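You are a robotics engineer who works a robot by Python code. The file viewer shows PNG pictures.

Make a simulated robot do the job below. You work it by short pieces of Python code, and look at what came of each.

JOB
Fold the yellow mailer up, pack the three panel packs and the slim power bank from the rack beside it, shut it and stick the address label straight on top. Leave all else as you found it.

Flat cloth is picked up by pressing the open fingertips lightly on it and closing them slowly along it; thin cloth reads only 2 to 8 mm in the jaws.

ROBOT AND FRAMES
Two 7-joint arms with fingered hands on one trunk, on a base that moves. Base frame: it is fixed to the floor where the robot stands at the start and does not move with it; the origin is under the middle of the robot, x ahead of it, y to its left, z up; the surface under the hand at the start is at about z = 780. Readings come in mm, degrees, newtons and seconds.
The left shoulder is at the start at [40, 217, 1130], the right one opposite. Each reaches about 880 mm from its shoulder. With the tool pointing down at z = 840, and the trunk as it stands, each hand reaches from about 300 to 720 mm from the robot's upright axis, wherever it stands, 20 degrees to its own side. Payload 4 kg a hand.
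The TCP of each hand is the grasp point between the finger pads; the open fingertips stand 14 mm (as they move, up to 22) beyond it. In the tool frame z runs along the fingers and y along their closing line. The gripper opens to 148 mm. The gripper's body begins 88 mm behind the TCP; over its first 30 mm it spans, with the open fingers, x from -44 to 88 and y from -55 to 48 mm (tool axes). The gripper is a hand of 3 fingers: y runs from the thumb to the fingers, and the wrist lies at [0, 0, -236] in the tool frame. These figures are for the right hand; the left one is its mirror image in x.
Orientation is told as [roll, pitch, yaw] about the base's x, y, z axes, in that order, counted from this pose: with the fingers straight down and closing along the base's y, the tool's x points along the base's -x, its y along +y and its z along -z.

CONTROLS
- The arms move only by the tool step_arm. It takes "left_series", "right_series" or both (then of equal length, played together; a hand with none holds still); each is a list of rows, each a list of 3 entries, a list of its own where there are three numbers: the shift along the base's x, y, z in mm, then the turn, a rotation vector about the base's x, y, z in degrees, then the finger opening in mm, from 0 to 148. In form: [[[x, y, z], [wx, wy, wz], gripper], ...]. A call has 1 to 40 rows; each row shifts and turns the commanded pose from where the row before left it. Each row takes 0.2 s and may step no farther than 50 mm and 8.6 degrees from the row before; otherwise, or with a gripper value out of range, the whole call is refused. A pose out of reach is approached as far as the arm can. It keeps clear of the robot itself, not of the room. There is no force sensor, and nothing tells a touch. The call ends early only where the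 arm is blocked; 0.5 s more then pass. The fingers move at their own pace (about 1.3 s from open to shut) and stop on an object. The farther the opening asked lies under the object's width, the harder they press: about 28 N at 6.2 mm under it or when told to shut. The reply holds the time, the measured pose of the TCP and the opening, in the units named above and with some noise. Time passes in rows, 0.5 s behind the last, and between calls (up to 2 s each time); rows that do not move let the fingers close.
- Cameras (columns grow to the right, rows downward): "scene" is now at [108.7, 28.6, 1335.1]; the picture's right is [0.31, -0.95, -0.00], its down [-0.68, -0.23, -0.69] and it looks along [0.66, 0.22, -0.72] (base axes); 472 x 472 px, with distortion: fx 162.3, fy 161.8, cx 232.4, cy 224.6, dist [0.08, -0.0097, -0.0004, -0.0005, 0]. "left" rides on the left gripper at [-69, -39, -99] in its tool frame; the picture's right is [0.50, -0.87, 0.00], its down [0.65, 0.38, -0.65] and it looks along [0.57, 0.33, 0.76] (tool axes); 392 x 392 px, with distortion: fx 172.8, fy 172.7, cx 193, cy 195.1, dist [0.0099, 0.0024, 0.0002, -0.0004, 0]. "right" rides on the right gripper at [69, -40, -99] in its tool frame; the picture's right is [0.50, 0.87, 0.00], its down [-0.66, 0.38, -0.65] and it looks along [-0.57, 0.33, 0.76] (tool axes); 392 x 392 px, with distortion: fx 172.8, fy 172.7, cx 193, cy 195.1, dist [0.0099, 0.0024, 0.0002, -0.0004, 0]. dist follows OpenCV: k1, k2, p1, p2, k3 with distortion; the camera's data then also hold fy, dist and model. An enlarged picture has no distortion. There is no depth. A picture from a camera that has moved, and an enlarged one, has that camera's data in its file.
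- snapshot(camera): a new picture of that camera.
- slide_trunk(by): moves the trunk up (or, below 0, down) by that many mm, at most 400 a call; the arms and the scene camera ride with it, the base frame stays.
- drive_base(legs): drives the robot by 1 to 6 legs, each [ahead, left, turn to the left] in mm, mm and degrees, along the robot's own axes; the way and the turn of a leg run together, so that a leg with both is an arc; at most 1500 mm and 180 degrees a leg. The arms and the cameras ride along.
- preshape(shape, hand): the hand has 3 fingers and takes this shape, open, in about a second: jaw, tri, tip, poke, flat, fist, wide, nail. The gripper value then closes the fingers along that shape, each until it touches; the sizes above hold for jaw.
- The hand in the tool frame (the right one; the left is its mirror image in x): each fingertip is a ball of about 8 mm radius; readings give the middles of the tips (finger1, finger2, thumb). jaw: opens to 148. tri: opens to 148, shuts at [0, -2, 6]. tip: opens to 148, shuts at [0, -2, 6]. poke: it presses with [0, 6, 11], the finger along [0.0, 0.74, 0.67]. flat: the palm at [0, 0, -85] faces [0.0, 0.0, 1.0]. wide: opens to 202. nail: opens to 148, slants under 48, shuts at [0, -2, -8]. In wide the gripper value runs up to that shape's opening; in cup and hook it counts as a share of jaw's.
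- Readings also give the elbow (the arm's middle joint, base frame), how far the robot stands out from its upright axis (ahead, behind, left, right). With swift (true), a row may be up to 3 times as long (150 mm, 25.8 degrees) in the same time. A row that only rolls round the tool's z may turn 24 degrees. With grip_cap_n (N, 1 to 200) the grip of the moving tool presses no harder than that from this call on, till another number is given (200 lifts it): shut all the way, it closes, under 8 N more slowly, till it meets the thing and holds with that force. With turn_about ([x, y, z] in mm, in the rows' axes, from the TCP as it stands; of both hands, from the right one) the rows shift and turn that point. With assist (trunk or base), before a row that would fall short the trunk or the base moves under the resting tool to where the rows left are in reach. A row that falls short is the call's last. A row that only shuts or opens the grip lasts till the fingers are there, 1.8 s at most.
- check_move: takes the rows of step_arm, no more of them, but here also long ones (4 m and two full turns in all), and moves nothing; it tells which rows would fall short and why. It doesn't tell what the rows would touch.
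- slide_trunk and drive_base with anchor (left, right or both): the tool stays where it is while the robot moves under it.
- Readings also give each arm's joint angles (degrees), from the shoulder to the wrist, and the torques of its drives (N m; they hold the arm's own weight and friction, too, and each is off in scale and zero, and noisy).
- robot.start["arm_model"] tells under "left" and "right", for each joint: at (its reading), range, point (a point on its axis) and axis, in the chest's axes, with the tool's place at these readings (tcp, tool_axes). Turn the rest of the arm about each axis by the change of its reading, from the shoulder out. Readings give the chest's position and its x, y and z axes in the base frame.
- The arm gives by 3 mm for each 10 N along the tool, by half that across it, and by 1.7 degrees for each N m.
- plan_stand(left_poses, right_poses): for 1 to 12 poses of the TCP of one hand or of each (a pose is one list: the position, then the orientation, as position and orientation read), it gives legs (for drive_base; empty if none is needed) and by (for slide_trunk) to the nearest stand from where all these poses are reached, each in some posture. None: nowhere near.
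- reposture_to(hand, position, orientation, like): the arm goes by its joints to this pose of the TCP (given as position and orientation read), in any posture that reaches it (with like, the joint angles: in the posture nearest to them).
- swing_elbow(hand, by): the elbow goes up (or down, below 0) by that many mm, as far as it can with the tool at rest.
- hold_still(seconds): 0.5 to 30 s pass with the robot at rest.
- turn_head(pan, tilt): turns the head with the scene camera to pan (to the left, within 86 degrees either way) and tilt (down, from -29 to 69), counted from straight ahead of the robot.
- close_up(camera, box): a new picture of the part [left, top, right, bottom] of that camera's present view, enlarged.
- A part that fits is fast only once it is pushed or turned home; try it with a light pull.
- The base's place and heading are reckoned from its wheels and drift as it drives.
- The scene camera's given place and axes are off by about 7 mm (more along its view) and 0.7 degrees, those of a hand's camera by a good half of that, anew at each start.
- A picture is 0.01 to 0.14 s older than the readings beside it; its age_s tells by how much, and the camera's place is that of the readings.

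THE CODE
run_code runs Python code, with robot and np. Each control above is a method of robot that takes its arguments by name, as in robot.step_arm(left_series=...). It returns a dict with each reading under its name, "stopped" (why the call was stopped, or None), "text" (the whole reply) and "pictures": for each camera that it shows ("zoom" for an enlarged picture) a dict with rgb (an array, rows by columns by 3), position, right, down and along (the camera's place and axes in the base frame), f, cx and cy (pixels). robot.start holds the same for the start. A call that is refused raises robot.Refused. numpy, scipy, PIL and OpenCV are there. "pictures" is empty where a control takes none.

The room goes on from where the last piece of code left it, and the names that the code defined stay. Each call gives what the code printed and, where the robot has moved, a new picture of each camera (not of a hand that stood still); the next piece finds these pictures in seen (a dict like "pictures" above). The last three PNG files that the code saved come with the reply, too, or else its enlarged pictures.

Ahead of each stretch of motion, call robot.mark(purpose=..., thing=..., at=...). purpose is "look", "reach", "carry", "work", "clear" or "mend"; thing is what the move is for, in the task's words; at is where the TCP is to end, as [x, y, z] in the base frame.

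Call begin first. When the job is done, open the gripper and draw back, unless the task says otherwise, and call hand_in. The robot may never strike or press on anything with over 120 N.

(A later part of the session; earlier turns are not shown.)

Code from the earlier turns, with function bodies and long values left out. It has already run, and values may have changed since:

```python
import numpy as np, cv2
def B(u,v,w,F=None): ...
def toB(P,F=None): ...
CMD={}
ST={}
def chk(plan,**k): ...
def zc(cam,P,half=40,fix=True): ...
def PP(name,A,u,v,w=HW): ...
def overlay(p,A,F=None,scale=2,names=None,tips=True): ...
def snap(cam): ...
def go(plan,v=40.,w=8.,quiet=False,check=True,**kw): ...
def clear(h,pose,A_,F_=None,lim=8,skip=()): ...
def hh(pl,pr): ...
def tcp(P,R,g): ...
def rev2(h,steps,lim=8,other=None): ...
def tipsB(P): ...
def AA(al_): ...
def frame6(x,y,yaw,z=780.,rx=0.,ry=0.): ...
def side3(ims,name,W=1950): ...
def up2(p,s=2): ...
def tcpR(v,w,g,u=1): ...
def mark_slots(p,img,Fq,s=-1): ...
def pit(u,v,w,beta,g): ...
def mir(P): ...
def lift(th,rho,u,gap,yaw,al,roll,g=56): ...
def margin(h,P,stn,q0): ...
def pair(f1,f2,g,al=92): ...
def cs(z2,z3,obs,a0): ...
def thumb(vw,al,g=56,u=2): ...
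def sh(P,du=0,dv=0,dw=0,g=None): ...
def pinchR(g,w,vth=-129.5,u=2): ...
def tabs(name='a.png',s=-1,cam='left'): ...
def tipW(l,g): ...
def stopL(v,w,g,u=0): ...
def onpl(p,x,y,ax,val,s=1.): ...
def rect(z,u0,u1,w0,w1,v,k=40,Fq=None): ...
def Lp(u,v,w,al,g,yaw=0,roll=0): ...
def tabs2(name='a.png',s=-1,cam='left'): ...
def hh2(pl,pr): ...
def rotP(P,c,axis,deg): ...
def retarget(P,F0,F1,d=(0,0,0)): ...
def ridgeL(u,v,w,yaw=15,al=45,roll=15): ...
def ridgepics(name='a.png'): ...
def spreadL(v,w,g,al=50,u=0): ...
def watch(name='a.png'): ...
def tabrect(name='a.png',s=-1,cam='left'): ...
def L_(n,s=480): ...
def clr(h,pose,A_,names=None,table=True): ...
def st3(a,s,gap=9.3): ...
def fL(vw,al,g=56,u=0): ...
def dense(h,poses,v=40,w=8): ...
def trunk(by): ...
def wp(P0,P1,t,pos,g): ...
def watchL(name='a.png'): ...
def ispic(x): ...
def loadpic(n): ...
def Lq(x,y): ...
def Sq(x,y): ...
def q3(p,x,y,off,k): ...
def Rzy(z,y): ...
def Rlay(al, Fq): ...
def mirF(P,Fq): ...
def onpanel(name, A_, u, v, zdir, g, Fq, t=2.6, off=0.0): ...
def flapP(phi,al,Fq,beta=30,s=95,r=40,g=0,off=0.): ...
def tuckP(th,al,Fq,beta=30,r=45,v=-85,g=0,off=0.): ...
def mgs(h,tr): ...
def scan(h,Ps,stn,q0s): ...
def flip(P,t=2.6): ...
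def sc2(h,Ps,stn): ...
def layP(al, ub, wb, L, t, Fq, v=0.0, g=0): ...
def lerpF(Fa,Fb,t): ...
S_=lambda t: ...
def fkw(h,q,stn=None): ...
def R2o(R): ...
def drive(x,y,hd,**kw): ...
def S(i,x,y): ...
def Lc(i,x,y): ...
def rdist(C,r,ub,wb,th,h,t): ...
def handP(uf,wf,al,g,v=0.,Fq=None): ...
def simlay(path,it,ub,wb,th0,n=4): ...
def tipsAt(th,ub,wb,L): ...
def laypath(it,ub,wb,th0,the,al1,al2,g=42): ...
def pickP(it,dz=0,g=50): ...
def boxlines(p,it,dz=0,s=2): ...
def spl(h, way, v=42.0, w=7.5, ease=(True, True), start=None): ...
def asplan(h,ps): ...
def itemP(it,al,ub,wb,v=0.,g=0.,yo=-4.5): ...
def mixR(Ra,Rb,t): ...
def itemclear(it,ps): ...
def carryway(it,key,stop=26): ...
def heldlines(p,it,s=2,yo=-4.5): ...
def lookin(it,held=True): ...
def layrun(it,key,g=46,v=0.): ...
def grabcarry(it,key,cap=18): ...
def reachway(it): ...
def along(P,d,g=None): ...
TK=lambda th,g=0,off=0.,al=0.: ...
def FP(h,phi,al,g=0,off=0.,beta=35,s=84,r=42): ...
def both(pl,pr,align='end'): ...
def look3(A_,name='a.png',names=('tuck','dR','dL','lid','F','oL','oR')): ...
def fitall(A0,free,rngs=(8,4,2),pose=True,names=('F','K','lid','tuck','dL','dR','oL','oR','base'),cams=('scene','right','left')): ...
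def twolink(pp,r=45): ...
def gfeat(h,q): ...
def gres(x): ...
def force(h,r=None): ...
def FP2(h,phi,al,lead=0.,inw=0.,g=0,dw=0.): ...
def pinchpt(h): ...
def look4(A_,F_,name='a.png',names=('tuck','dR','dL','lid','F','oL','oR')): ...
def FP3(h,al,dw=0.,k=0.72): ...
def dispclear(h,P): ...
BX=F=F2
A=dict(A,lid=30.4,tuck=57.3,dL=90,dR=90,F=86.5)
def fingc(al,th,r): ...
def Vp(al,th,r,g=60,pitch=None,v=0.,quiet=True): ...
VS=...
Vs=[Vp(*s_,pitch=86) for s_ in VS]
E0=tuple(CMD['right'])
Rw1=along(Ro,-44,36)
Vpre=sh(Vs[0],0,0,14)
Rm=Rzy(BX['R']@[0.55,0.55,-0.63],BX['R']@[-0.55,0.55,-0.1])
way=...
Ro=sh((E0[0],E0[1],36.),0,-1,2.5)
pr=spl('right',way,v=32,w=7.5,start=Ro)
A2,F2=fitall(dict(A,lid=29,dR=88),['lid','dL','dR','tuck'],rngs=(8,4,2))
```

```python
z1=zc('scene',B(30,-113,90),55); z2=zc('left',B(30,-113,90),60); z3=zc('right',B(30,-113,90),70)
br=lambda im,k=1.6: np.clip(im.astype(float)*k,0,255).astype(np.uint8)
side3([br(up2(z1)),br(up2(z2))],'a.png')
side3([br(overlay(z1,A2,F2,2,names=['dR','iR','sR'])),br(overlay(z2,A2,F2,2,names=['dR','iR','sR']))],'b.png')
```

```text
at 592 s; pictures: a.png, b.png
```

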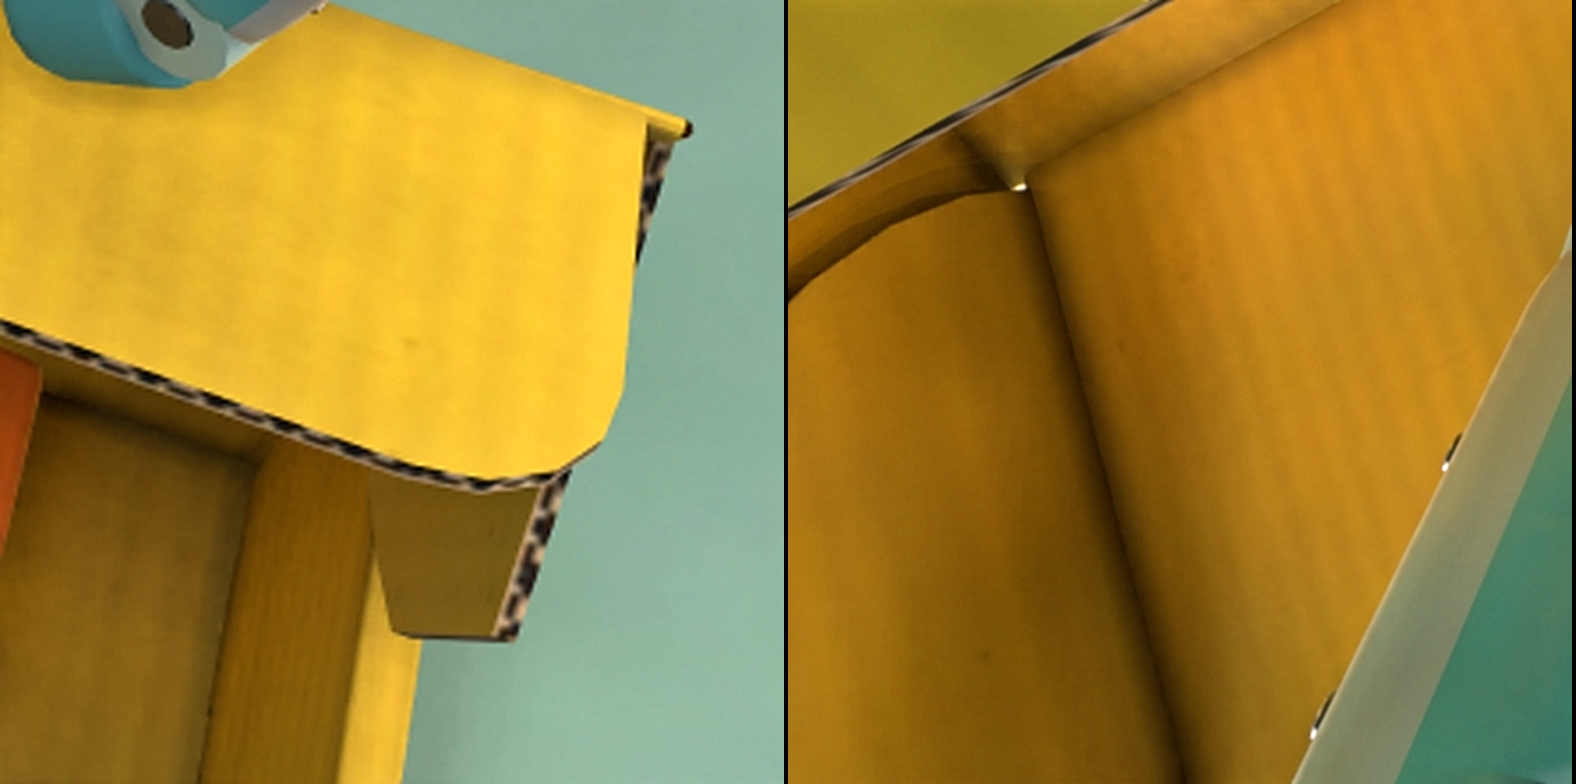

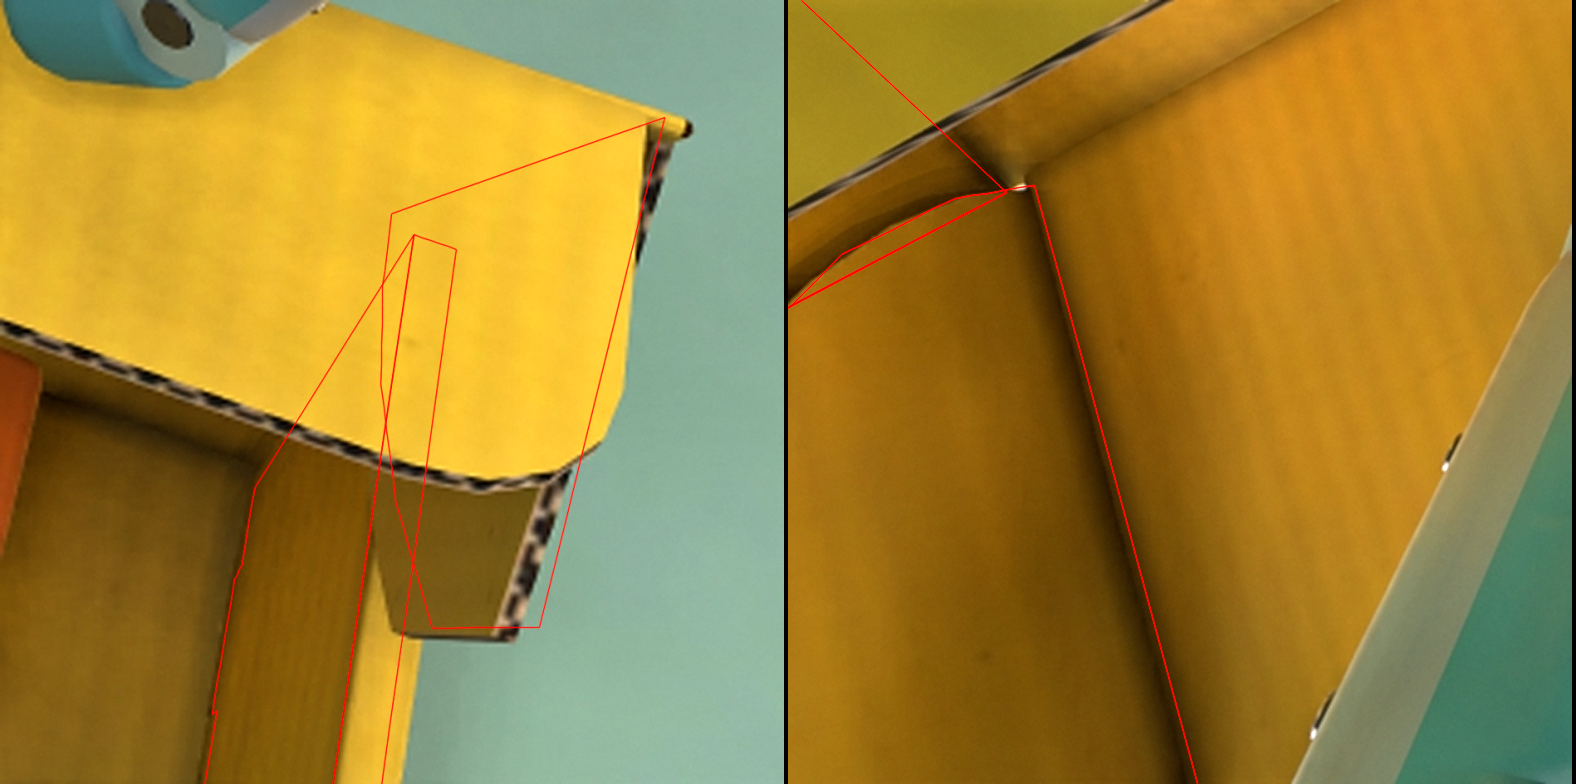

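```python
BX=F=F2; A=dict(A,lid=30.4,tuck=56.4,dL=89,dR=88)
Vs=[sh(Vp(*s_,pitch=86),0,0,-2.5) for s_ in VS]
E0=tuple(CMD['left']); Lo=sh((E0[0],E0[1],36.),0,1,2.5); RmL=mirF((np.zeros(3),Rm,0),BX)[1]
wayL=[along(Lo,-44,36),(B(-53,150,150),mixR(E0[1],RmL,0.06),40.),(B(-34,195,190),mixR(E0[1],RmL,0.5),46.),(B(-28,205,205),mixR(E0[1],RmL,0.8),50.)]
pl=spl('left',wayL,v=30,w=7.5,start=Lo)
for P in pl: print(np.round(toB(P[0])),dispclear('left',P),clear('left',P,A,BX,10),int(hh(P,Vs[0])))
chk(asplan('left',[Lo]+pl),w=8.55)
robot.mark(purpose='work',thing='tuck of the mailer',at=Vs[0][0].tolist())
go([{'right':sh(Vs[0],0,0,-1.5),'v':7}],quiet=True); print(force('right')[0],force('left')[0])
robot.mark(purpose='clear',thing='left dust flap of the mailer',at=pl[-1][0].tolist())
go([{'left':Lo},{'left':Lo}]+asplan('left',pl)); print(force('right')[0])
A2,F2=fitall(A,['lid','dL','dR','tuck'],rngs=(8,4,2)); look4(A2,F2)
```

```text
[-16. 103. 128.] ('cam', 49, 'cam', 33) th.tip/dL:9 f1.tip/dL:9 34
[-36.  98. 132.] ('cam', 64, 'cam', 41) th.tip/dL:4 th.d/dL:9 f1.m/tuck:10 34
[-52. 114. 141.] ('cam', 65, 'cam', 38) f1.tip/dL:3 f1.m/tuck:3 f1.d/dL:9 f1.p/tuck:9 47
[-54. 142. 147.] ('cam', 46, 'cam', 21)  66
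[-49. 165. 160.] ('cam', 34, 'cam', 23)  81
[-43. 179. 171.] ('cam', 44, 'cam', 42)  88
[-38. 188. 181.] ('cam', 62, 'cam', 60)  94
[-34. 195. 190.] ('f2.m', 78, 'cam', 76)  100
[-31. 200. 197.] ('f2.m', 86, 'f2.m', 88)  105
[-29. 204. 201.] ('f2.m', 91, 'f2.m', 93)  107
[-28. 205. 204.] ('f2.d', 94, 'f2.m', 96)  108
[-28. 205. 205.] ('f2.d', 95, 'f2.m', 98)  108
13 rows: every row is in reach
left fingertips at the last pose, as now bent (base frame): [[668.0, 150.0, 979.0], [669.0, 143.0, 987.0], [680.0, 151.0, 984.0]]
[ 0.7  0.7 -0.9] [-0.3  1.3 -4.3]
t 597.6 stopped: None | base [128.6, 201.8, -22.7] chest z 1259.1
  left box [-27.2 205.4 206.5] err [0.8 0.4 1.5] rot err [ 0.2 -0.3  0.2] gap 49.8 wide q [ 38.  55. -53. 126.  53. -54. -53.]
     tips(box) [[-43.7, 201.1, 178.4], [-21.1, 178.5, 225.6], [-3.7, 228.6, 206.5]]
  right box [-13.5   0.1 222.8] err [0.5 0.1 3.6] rot err [-0.1 -0.   0.2] gap 59.7 jaw q [  83.   19.  -83.   94.  118. -116.  -62.]
     tips(box) [[-32.5, -31.6, 216.1], [-31.7, 32.1, 215.8], [23.7, 0.2, 219.3]]
[ 0.  -0.  -0.4]
fit {'lid': 30.4, 'dL': 86.6, 'dR': 84.8, 'tuck': 59.7} [599.9 -43.1 780. ] -28.0 n {'F': 34, 'K': 17, 'lid': 21, 'tuck': 50, 'dL': 5, 'dR': 10, 'oL': 13, 'oR': 10, 'base': 3} med 0.3
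at 598 s; pictures: scene, right, left, a.png
```

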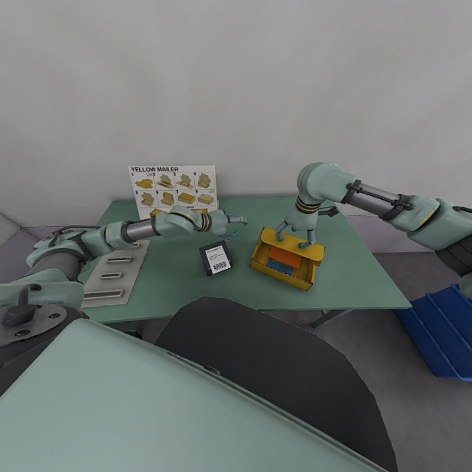

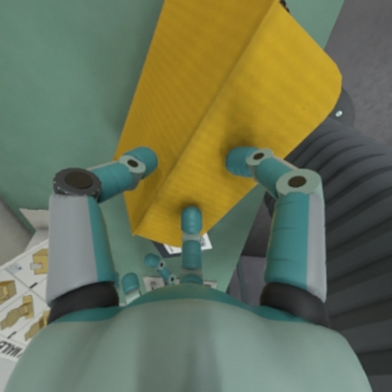

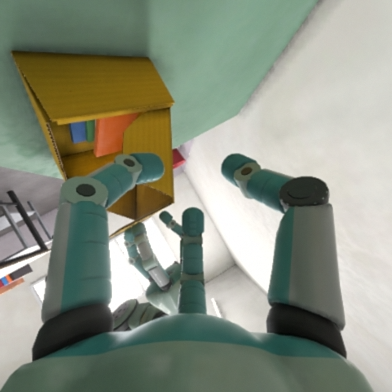

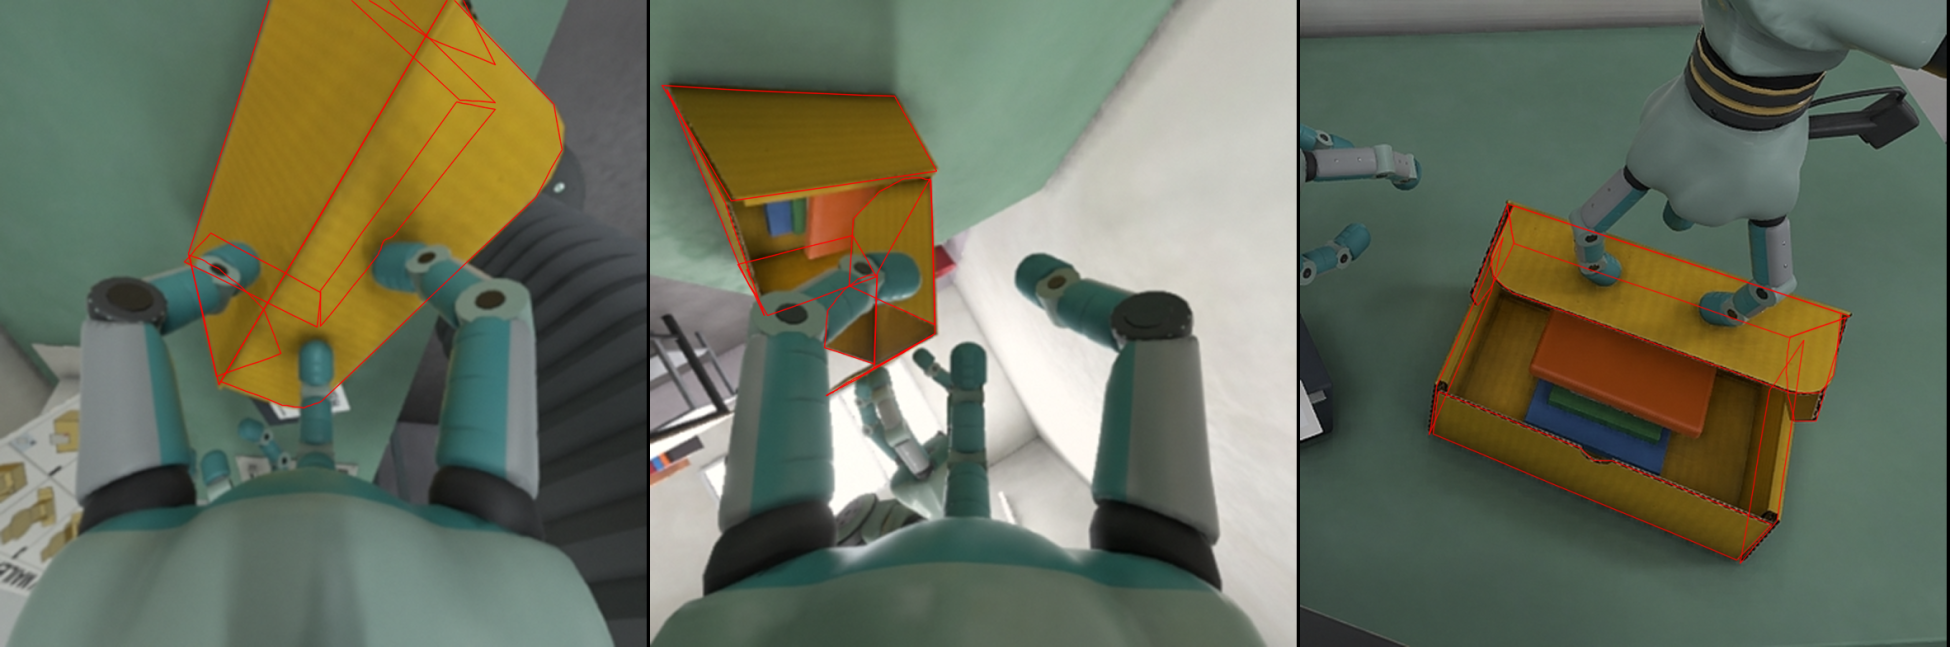

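```python
BX=F=F2
Vs=[sh(Vp(*s_,pitch=86),0,0,-3.5) for s_ in VS]
robot.mark(purpose='work',thing='lid and tuck of the mailer',at=Vs[-1][0].tolist())
ps=spl('right',Vs[1:6],v=9,w=4)
go(asplan('right',ps)); print(len(ps),force('right')[0],ST['right_fingertips'])
A2,F2=fitall(dict(A,lid=54,tuck=101),['lid','tuck','F'],rngs=(10,5,2),names=('F','K','lid','tuck','oL','oR','base')); look4(A2,F2)
print('tip',np.round(PP('tuck',A2,372,0),1),'F top',np.round(PP('F',A2,-151.6,50),1),toB(F2['o']))
```

```text
t 601.0 stopped: None | base [128.6, 201.8, -22.7] chest z 1260.0
  left box [-29.9 205.8 206. ] err [0.7 0.4 1. ] rot err [ 0.1 -0.1  0.3] gap 49.8 wide q [ 38.  55. -53. 125.  53. -54. -53.]
     tips(box) [[-46.4, 201.3, 178.0], [-23.5, 178.9, 225.1], [-6.5, 229.1, 205.9]]
  right box [-54.6   0.9 140.2] err [-1.1  0.9  3.5] rot err [-0.   0.5  0.1] gap 60.8 jaw q [  71.   20.  -91.  115.   86. -116.  -42.]
     tips(box) [[-69.4, -31.9, 127.0], [-70.3, 33.6, 127.7], [-17.8, 0.5, 150.1]]
14 [ 2.9 -0.  -2.9] [[32.7, 18.9, 6.1], [-32.8, 19.3, 5.2], [0.5, -37.7, 5.7]]
fit {'lid': 52.8, 'tuck': 97.1, 'F': 85.0} [601.7 -44.2 780. ] -28.2 n {'F': 40, 'K': 34, 'lid': 5, 'tuck': 25, 'oL': 12, 'oR': 12} med 0.3
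tip [-77.9   0.  105.4] F top [-83.4  50.   75.8] [ 2.1 -0.2  0. ]
at 601 s; pictures: scene, right, a.png
```

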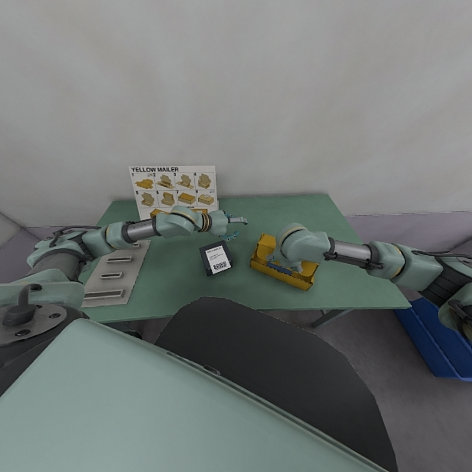

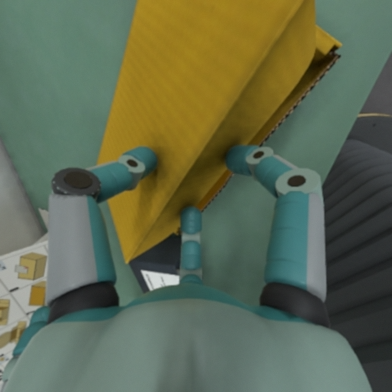

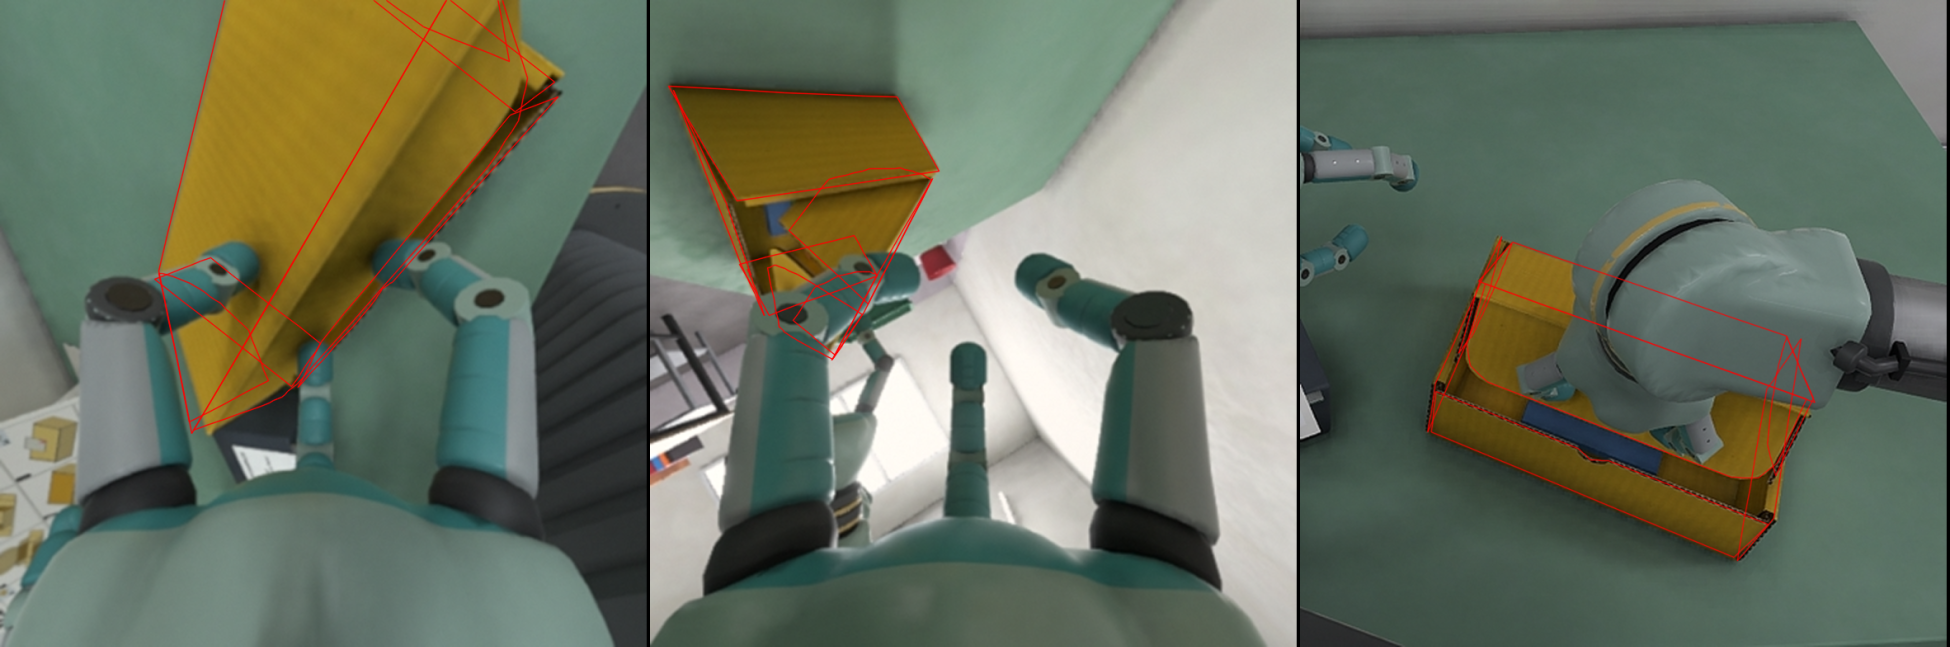

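```python
BX=F=F2
A2,F2=fitall(dict(A,lid=56.5,tuck=102,F=85.5),['lid','tuck','F'],rngs=(3,2,1.5),names=('F','K','lid','tuck','oL','oR','base'))
print('tip',np.round(PP('tuck',A2,372,0),1),'F top',np.round(PP('F',A2,-151.6,50),1),toB(F2['o']))
zl=zc('left',B(-70,100,90),60); zr=zc('right',B(-70,-85,100),60); zs_=zc('scene',B(-70,80,95),60)
side3([br(overlay(p,A2,F2,2,names=['tuck','F']),1.3) for p in (zl,zr,zs_)],'a.png')
```

```text
fit {'lid': 56.6, 'tuck': 106.0, 'F': 85.1} [601.7 -44.3 780. ] -28.1 n {'F': 34, 'K': 33, 'lid': 13, 'tuck': 22, 'oL': 12, 'oR': 11} med 0.29
tip [-69.4   0.   91.1] F top [-83.3  50.   75.8] [ 0.1 -0.   0. ]
at 601 s; pictures: a.png
```

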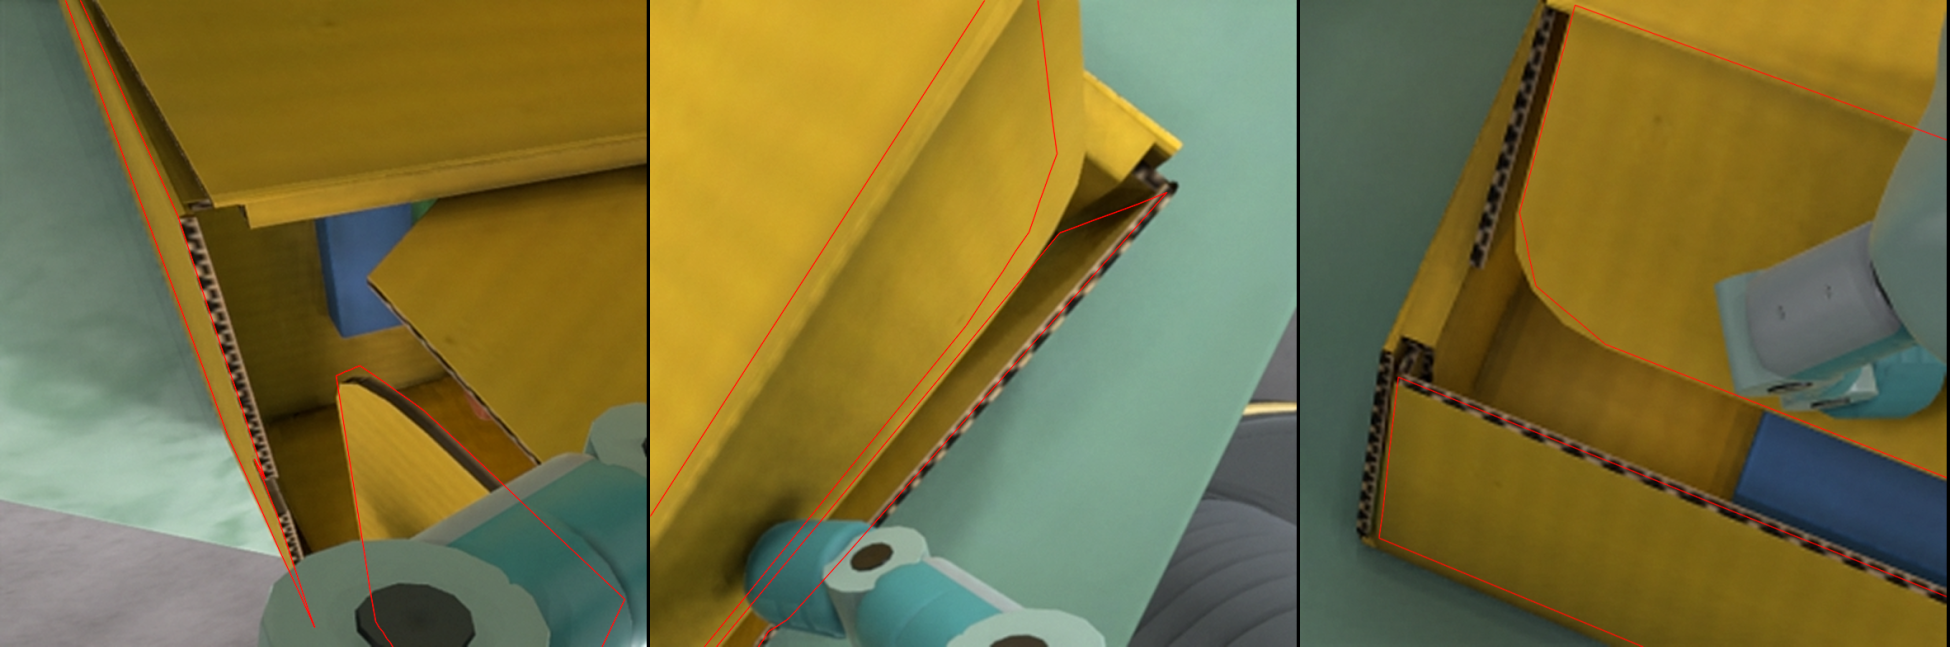

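```python
BX=F=F2; A=dict(A,F=85.1)
Vs=[sh(Vp(*s_),-2.1,0,-3.5) for s_ in ((60,105,38),(64,105,37),(68,104,36),(72,102.5,34))]
ps=spl('right',Vs,v=7,w=4)
go(asplan('right',ps)); print(len(ps),force('right')[0],ST['right_fingertips'])
A2,F2=fitall(dict(A,lid=72.5,tuck=103),['lid','tuck','F'],rngs=(4,2,1.5),names=('F','K','lid','tuck','oL','oR','base')); look4(A2,F2)
print('tip',np.round(PP('tuck',A2,372,0),1),'F top',np.round(PP('F',A2,-151.6,50),1),toB(F2['o']))
```

```text
t 603.2 stopped: None | base [128.6, 201.8, -22.7] chest z 1260.0
  left box [-32.4 205.9 206.2] err [0.6 0.4 1.2] rot err [ 0.1 -0.1  0.3] gap 49.8 wide q [ 38.  55. -53. 125.  53. -54. -53.]
     tips(box) [[-48.9, 201.4, 178.2], [-25.9, 179.0, 225.3], [-9.1, 229.3, 206.1]]
  right box [-68.    1.3 104.6] err [-0.4  1.3  3.2] rot err [0.1 0.1 0.3] gap 59.0 jaw q [  65.   20.  -98.  118.   70. -119.  -35.]
     tips(box) [[-79.7, -30.6, 89.5], [-80.5, 32.7, 89.8], [-33.3, 0.9, 120.5]]
8 [ 2.9  0.  -3.8] [[31.8, 18.2, 6.1], [-31.5, 18.5, 5.7], [0.5, -37.7, 5.7]]
fit {'lid': 72.4, 'tuck': 96.9, 'F': 84.8} [603.5 -44.8 780. ] -28.1 n {'F': 13, 'K': 54, 'lid': 15, 'tuck': 6, 'oL': 12, 'oR': 3, 'base': 2} med 0.24
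tip [-79.    0.   51.9] F top [-83.5  50.   75.8] [1.8 0.3 0. ]
at 603 s; pictures: scene, right, a.png
```

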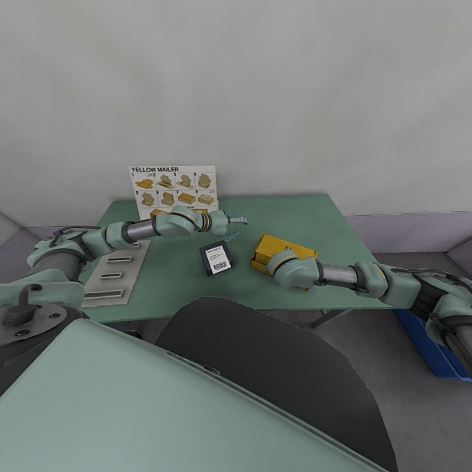

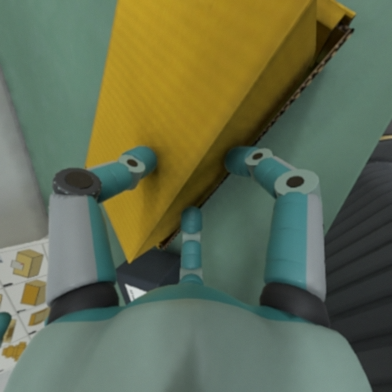

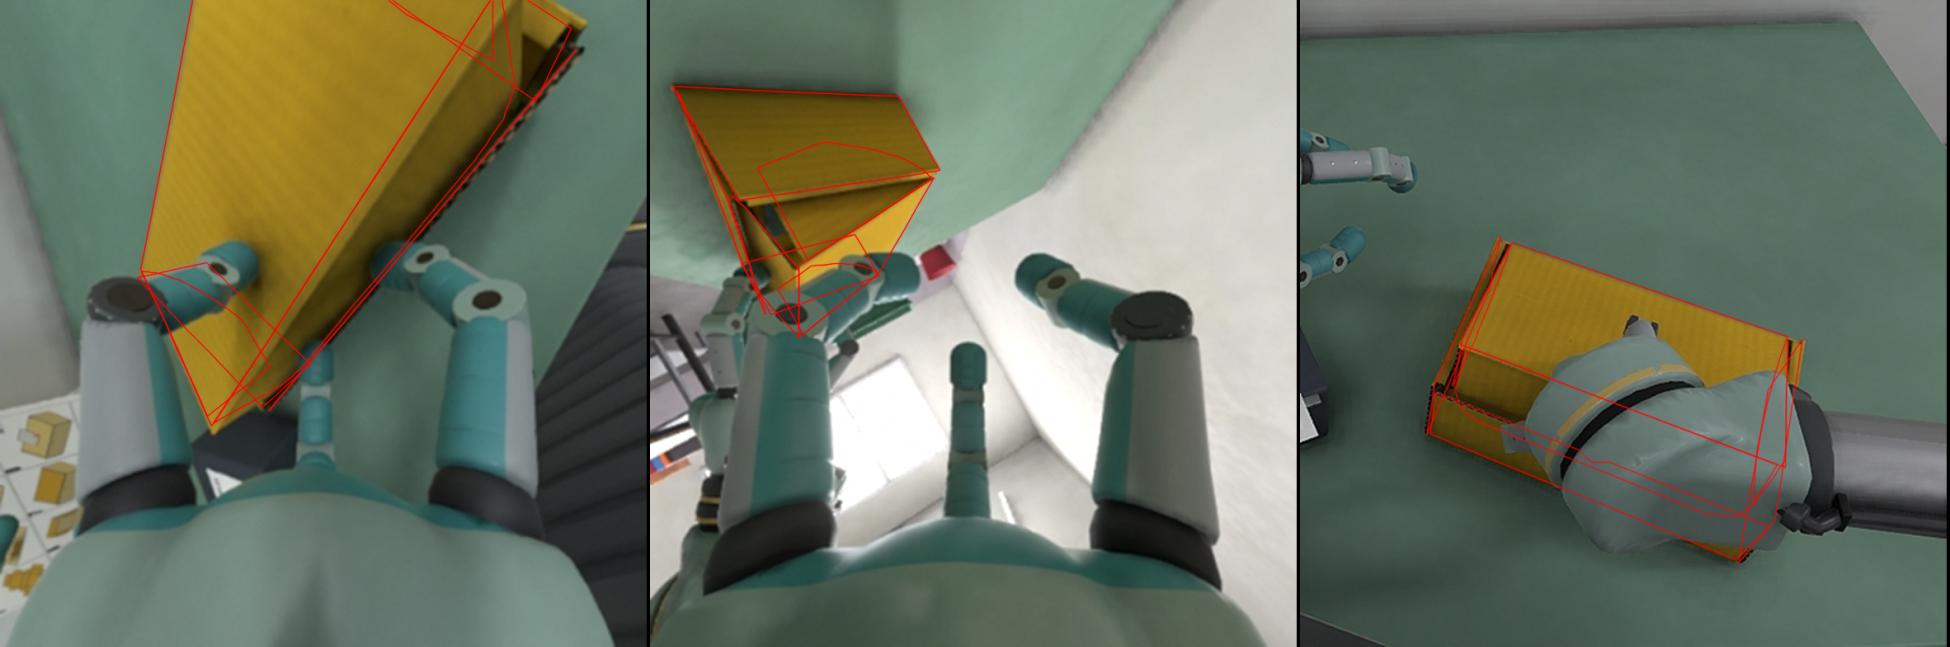

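```python
BX=F=F2
def thumbP(u,w,al,g,v=0.):
    R=Rlay(al,BX); return (B(u,v,w)-R@np.array([0,-(g/2+8),6.]),R,float(g))
def onlid(al,s=121,n=8.5,dw=-3.2):
    a=np.radians(al); return (76.8-s*np.sin(a)+n*np.cos(a),76.1+s*np.cos(a)+n*np.sin(a)+dw)
steps=[(73,62,64),(74.5,68,70),(76.5,73,76),(79,76,76),(82,76,76),(85,76,76),(87.5,76,76),(89.5,76,76),(91,76,76)]
ps=[thumbP(*onlid(a),p,g) for a,p,g in steps]
for P,(a,p,g) in zip(ps,steps): print(a,tipsB(P),clear('right',sh(P,0,0,3.2),dict(A,lid=a,tuck=90+(90-a)*0.4),BX,10))
go(asplan('right',ps)); print(force('right')[0],ST['right_fingertips'])
A2,F2=fitall(dict(A,lid=89,tuck=91),['lid','F'],rngs=(4,2,1.5),names=('F','K','lid','oL','oR','base')); look4(A2,F2,names=('lid','F','oL','oR'))
```

```text
73 [[-89, -35, 88], [-89, 35, 88], [-36, 0, 116]] th.tip/lid:-1 th.d/lid:5 f2.tip/F:8 f1.tip/F:8 f2.tip/tuck:8 f1.tip/tuck:8
74.5 [[-97, -37, 89], [-97, 37, 89], [-38, 0, 113]] th.tip/lid:-1 th.d/lid:5
76.5 [[-105, -40, 89], [-105, 40, 89], [-39, 0, 109]] th.tip/lid:-1 th.d/lid:5
79 [[-107, -40, 88], [-107, 40, 88], [-40, 0, 104]] th.tip/lid:-1 th.d/lid:5
82 [[-109, -40, 81], [-109, 40, 81], [-42, 0, 98]] th.tip/lid:-1 th.d/lid:5
85 [[-110, -40, 75], [-110, 40, 75], [-43, 0, 92]] th.tip/lid:-1 th.d/lid:5
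87.5 [[-111, -40, 70], [-111, 40, 70], [-44, 0, 87]] th.tip/lid:-1 th.d/lid:5
89.5 [[-111, -40, 66], [-111, 40, 66], [-44, 0, 82]] th.tip/lid:-1 th.d/lid:5
91 [[-111, -40, 63], [-111, 40, 63], [-44, 0, 79]] th.tip/lid:-1 th.d/lid:5
t 605.4 stopped: None | base [128.5, 201.8, -22.7] chest z 1261.1
  left box [-33.9 205.6 206.1] err [0.7 0.3 1.1] rot err [ 0.1 -0.1  0.3] gap 49.8 wide q [ 38.  55. -53. 126.  53. -54. -53.]
     tips(box) [[-50.4, 201.1, 178.1], [-27.5, 178.7, 225.2], [-10.5, 228.9, 206.0]]
  right box [-90.    0.1  78.2] err [0.4 0.1 4.2] rot err [ 0.  -0.3  0.2] gap 74.0 jaw q [  65.   20.  -92.  110.   85. -109.  -49.]
     tips(box) [[-110.4, -40.5, 67.3], [-111.3, 38.8, 66.5], [-44.7, 0.8, 83.9]]
[-1.8  0.5 -3.1] [[40.5, 22.6, 5.5], [-38.8, 23.4, 6.1], [-0.6, -45.3, 5.7]]
fit {'lid': 93.9, 'F': 84.7} [603.4 -44.7 780. ] -28.1 n {'F': 21, 'K': 21, 'lid': 40, 'oL': 23, 'oR': 8, 'base': 1} med 0.38
at 605 s; pictures: scene, right, a.png
```

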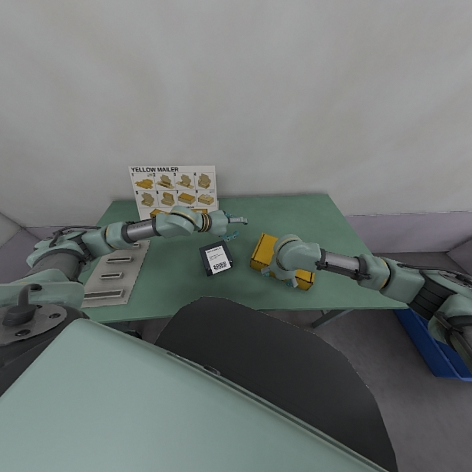

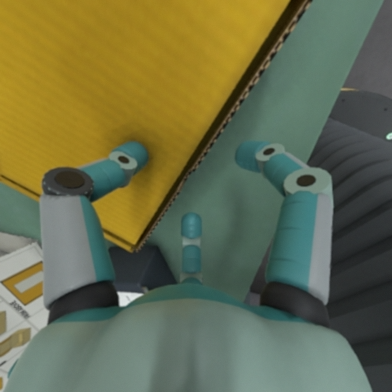

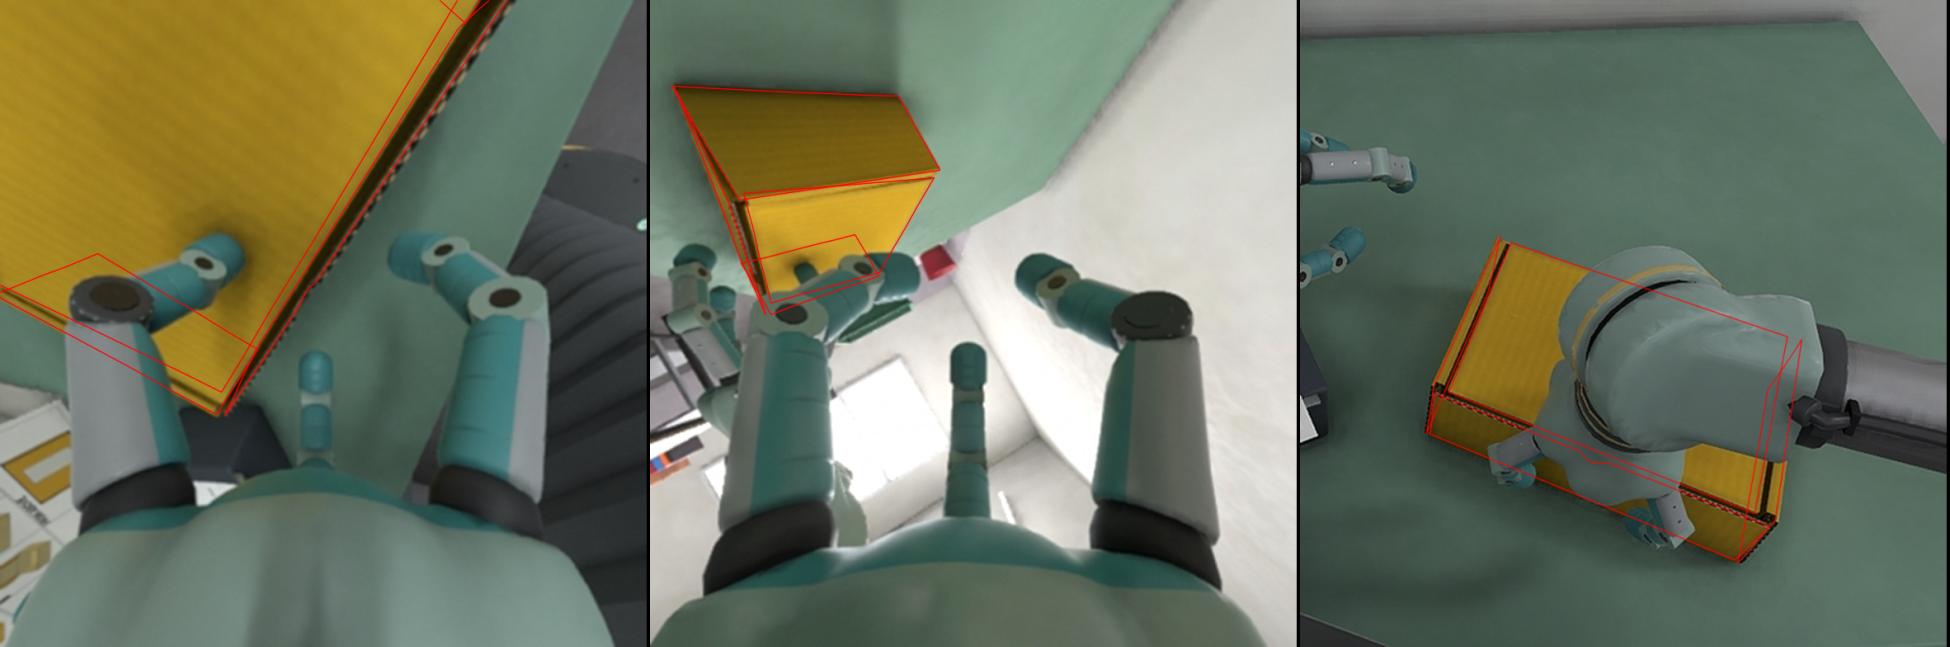

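```python
BX=F=F2; A=dict(A,lid=90.5,tuck=90,F=84.7)
ps=[thumbP(-44.3,78.0,p,g) for p,g in ((75,71),(74,66),(73,61),(72,56),(71,51),(70,47),(70,43))]
for P in ps[-3:]: print(tipsB(P))
robot.mark(purpose='work',thing='front wall of the mailer',at=ps[-1][0].tolist())
go(asplan('right',ps)+[{'right':ps[-1],'n':6}],grip_cap_n=14); print(force('right')[0],ST['right_fingertips'])
def lookF(name='a.png'):
    z=[zc('left',B(-70,115,50),60),zc('right',B(-75,-60,76),70),zc('scene',B(-60,90,60),70)]
    side3([br(up2(p),1.25) for p in z],name); return z
A2,F2=fitall(dict(A,F=88),['F'],rngs=(4,2,1.5),names=('F','K','oL','oR','base')); z=lookF()
```

```text
[[-92, -29, 62], [-92, 29, 62], [-44, 0, 78]]
[[-89, -27, 62], [-89, 27, 62], [-44, 0, 78]]
[[-86, -26, 63], [-86, 26, 63], [-44, 0, 78]]
t 608.3 stopped: None | base [128.6, 201.8, -22.7] chest z 1260.9
  left box [-33.7 205.3 206.2] err [0.8 0.2 1.2] rot err [ 0.1 -0.2  0.2] gap 49.8 wide q [ 38.  55. -53. 125.  53. -54. -53.]
     tips(box) [[-50.2, 200.9, 178.1], [-27.4, 178.5, 225.3], [-10.3, 228.6, 206.1]]
  right box [-74.5   0.7  77. ] err [-0.4  0.7  3.5] rot err [-0.   0.3  0.4] gap 44.3 jaw q [  64.   20.  -92.  110.   78. -110.  -48.]
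     tips(box) [[-85.2, -24.2, 67.2], [-85.3, 25.5, 66.8], [-43.1, 0.4, 81.6]]
[ 0.9 -0.5 -3.9] [[24.8, 13.5, 5.6], [-24.9, 13.4, 6.0], [0.5, -31.1, 6.2]]
fit {'F': 84.3} [607.1 -47.2 780. ] -28.0 n {'F': 17, 'K': 35, 'oL': 18, 'oR': 10} med 0.53
at 608 s; pictures: scene, right, a.png
```

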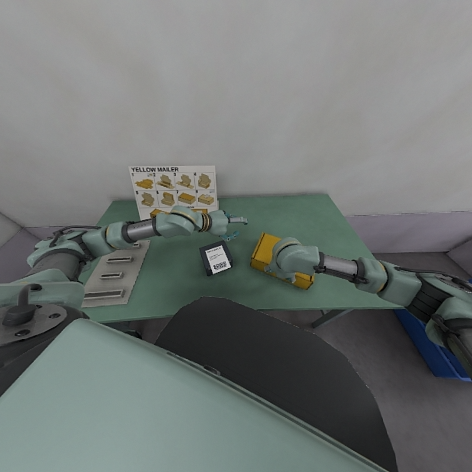

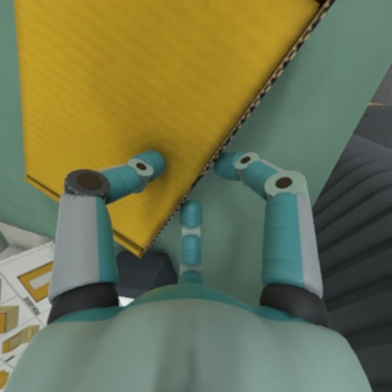

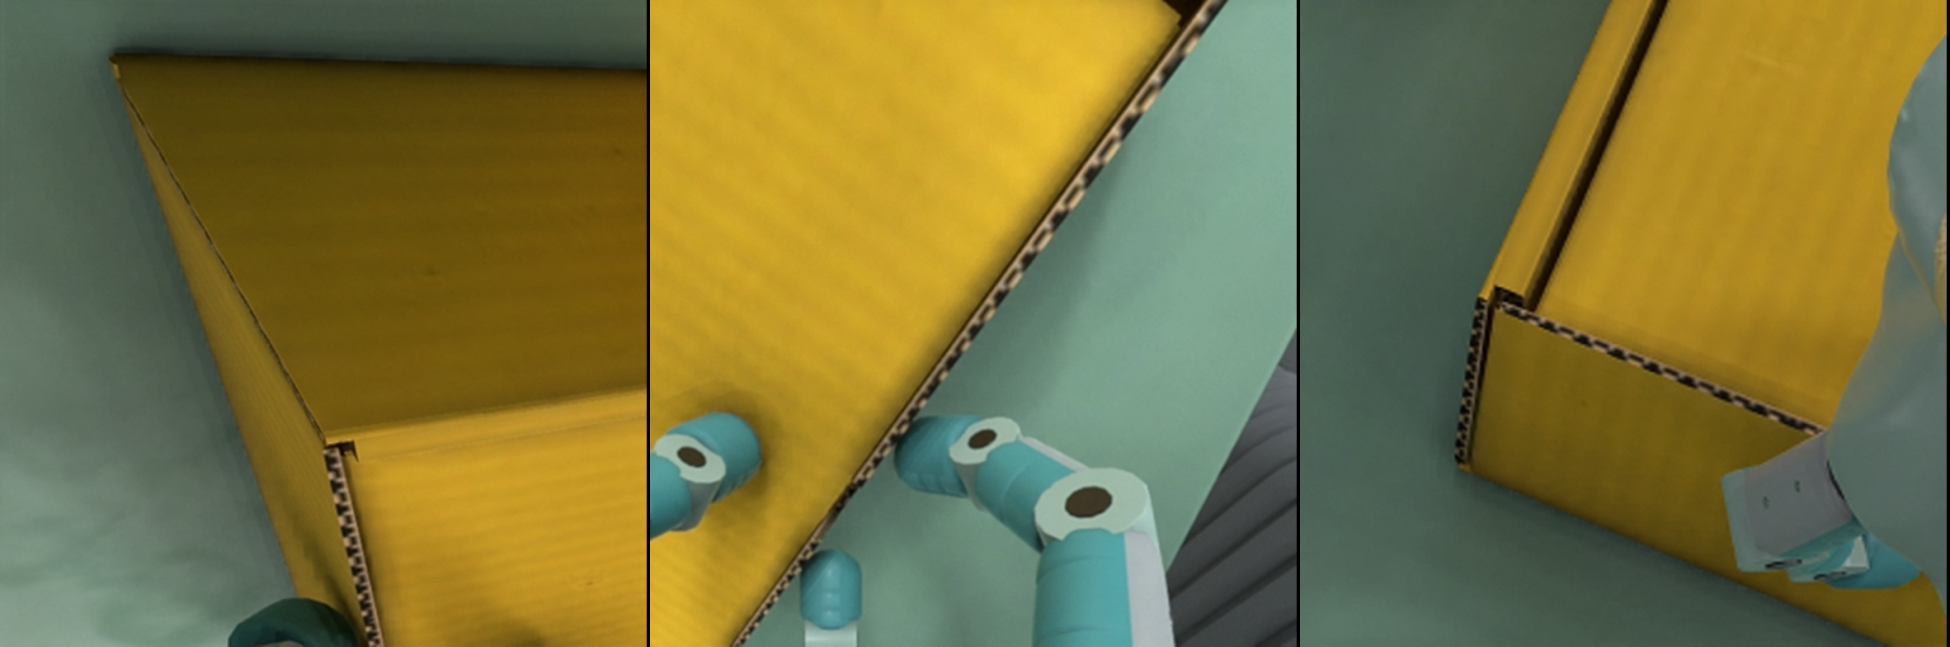

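```python
P0=tuple(CMD['right'])
robot.mark(purpose='clear',thing='lid of the mailer',at=sh(P0,-8,0,45)[0].tolist())
go([{'right':sh(P0,-1,0,4)},{'right':sh(P0,-5,0,12)},{'right':sh(P0,-8,0,28)},{'right':sh(P0,-8,0,45)},{'n':3}])
z=lookF('b.png')
side3([up2(zc('scene',B(0,0,60),170)),up2(zc('left',B(0,60,60),150)),up2(snap('right'))],'a.png')
```

```text
t 609.8 stopped: None | base [128.6, 201.8, -22.7] chest z 1261.0
  left box [-33.5 205.4 206. ] err [0.9 0.3 1. ] rot err [ 0.2 -0.3  0.3] gap 49.8 wide q [ 38.  55. -53. 126.  53. -54. -53.]
     tips(box) [[-50.0, 200.9, 177.9], [-27.1, 178.6, 225.1], [-10.2, 228.8, 206.0]]
  right box [-80.8   0.1 119.6] err [1.3 0.1 1.1] rot err [-0.1 -0.1  0.3] gap 42.3 jaw q [  70.   20.  -93.  116.   86. -115.  -41.]
     tips(box) [[-91.4, -24.8, 109.7], [-91.4, 24.9, 109.3], [-50.9, 0.2, 124.2]]
at 610 s; pictures: scene, right, b.png, a.png
```

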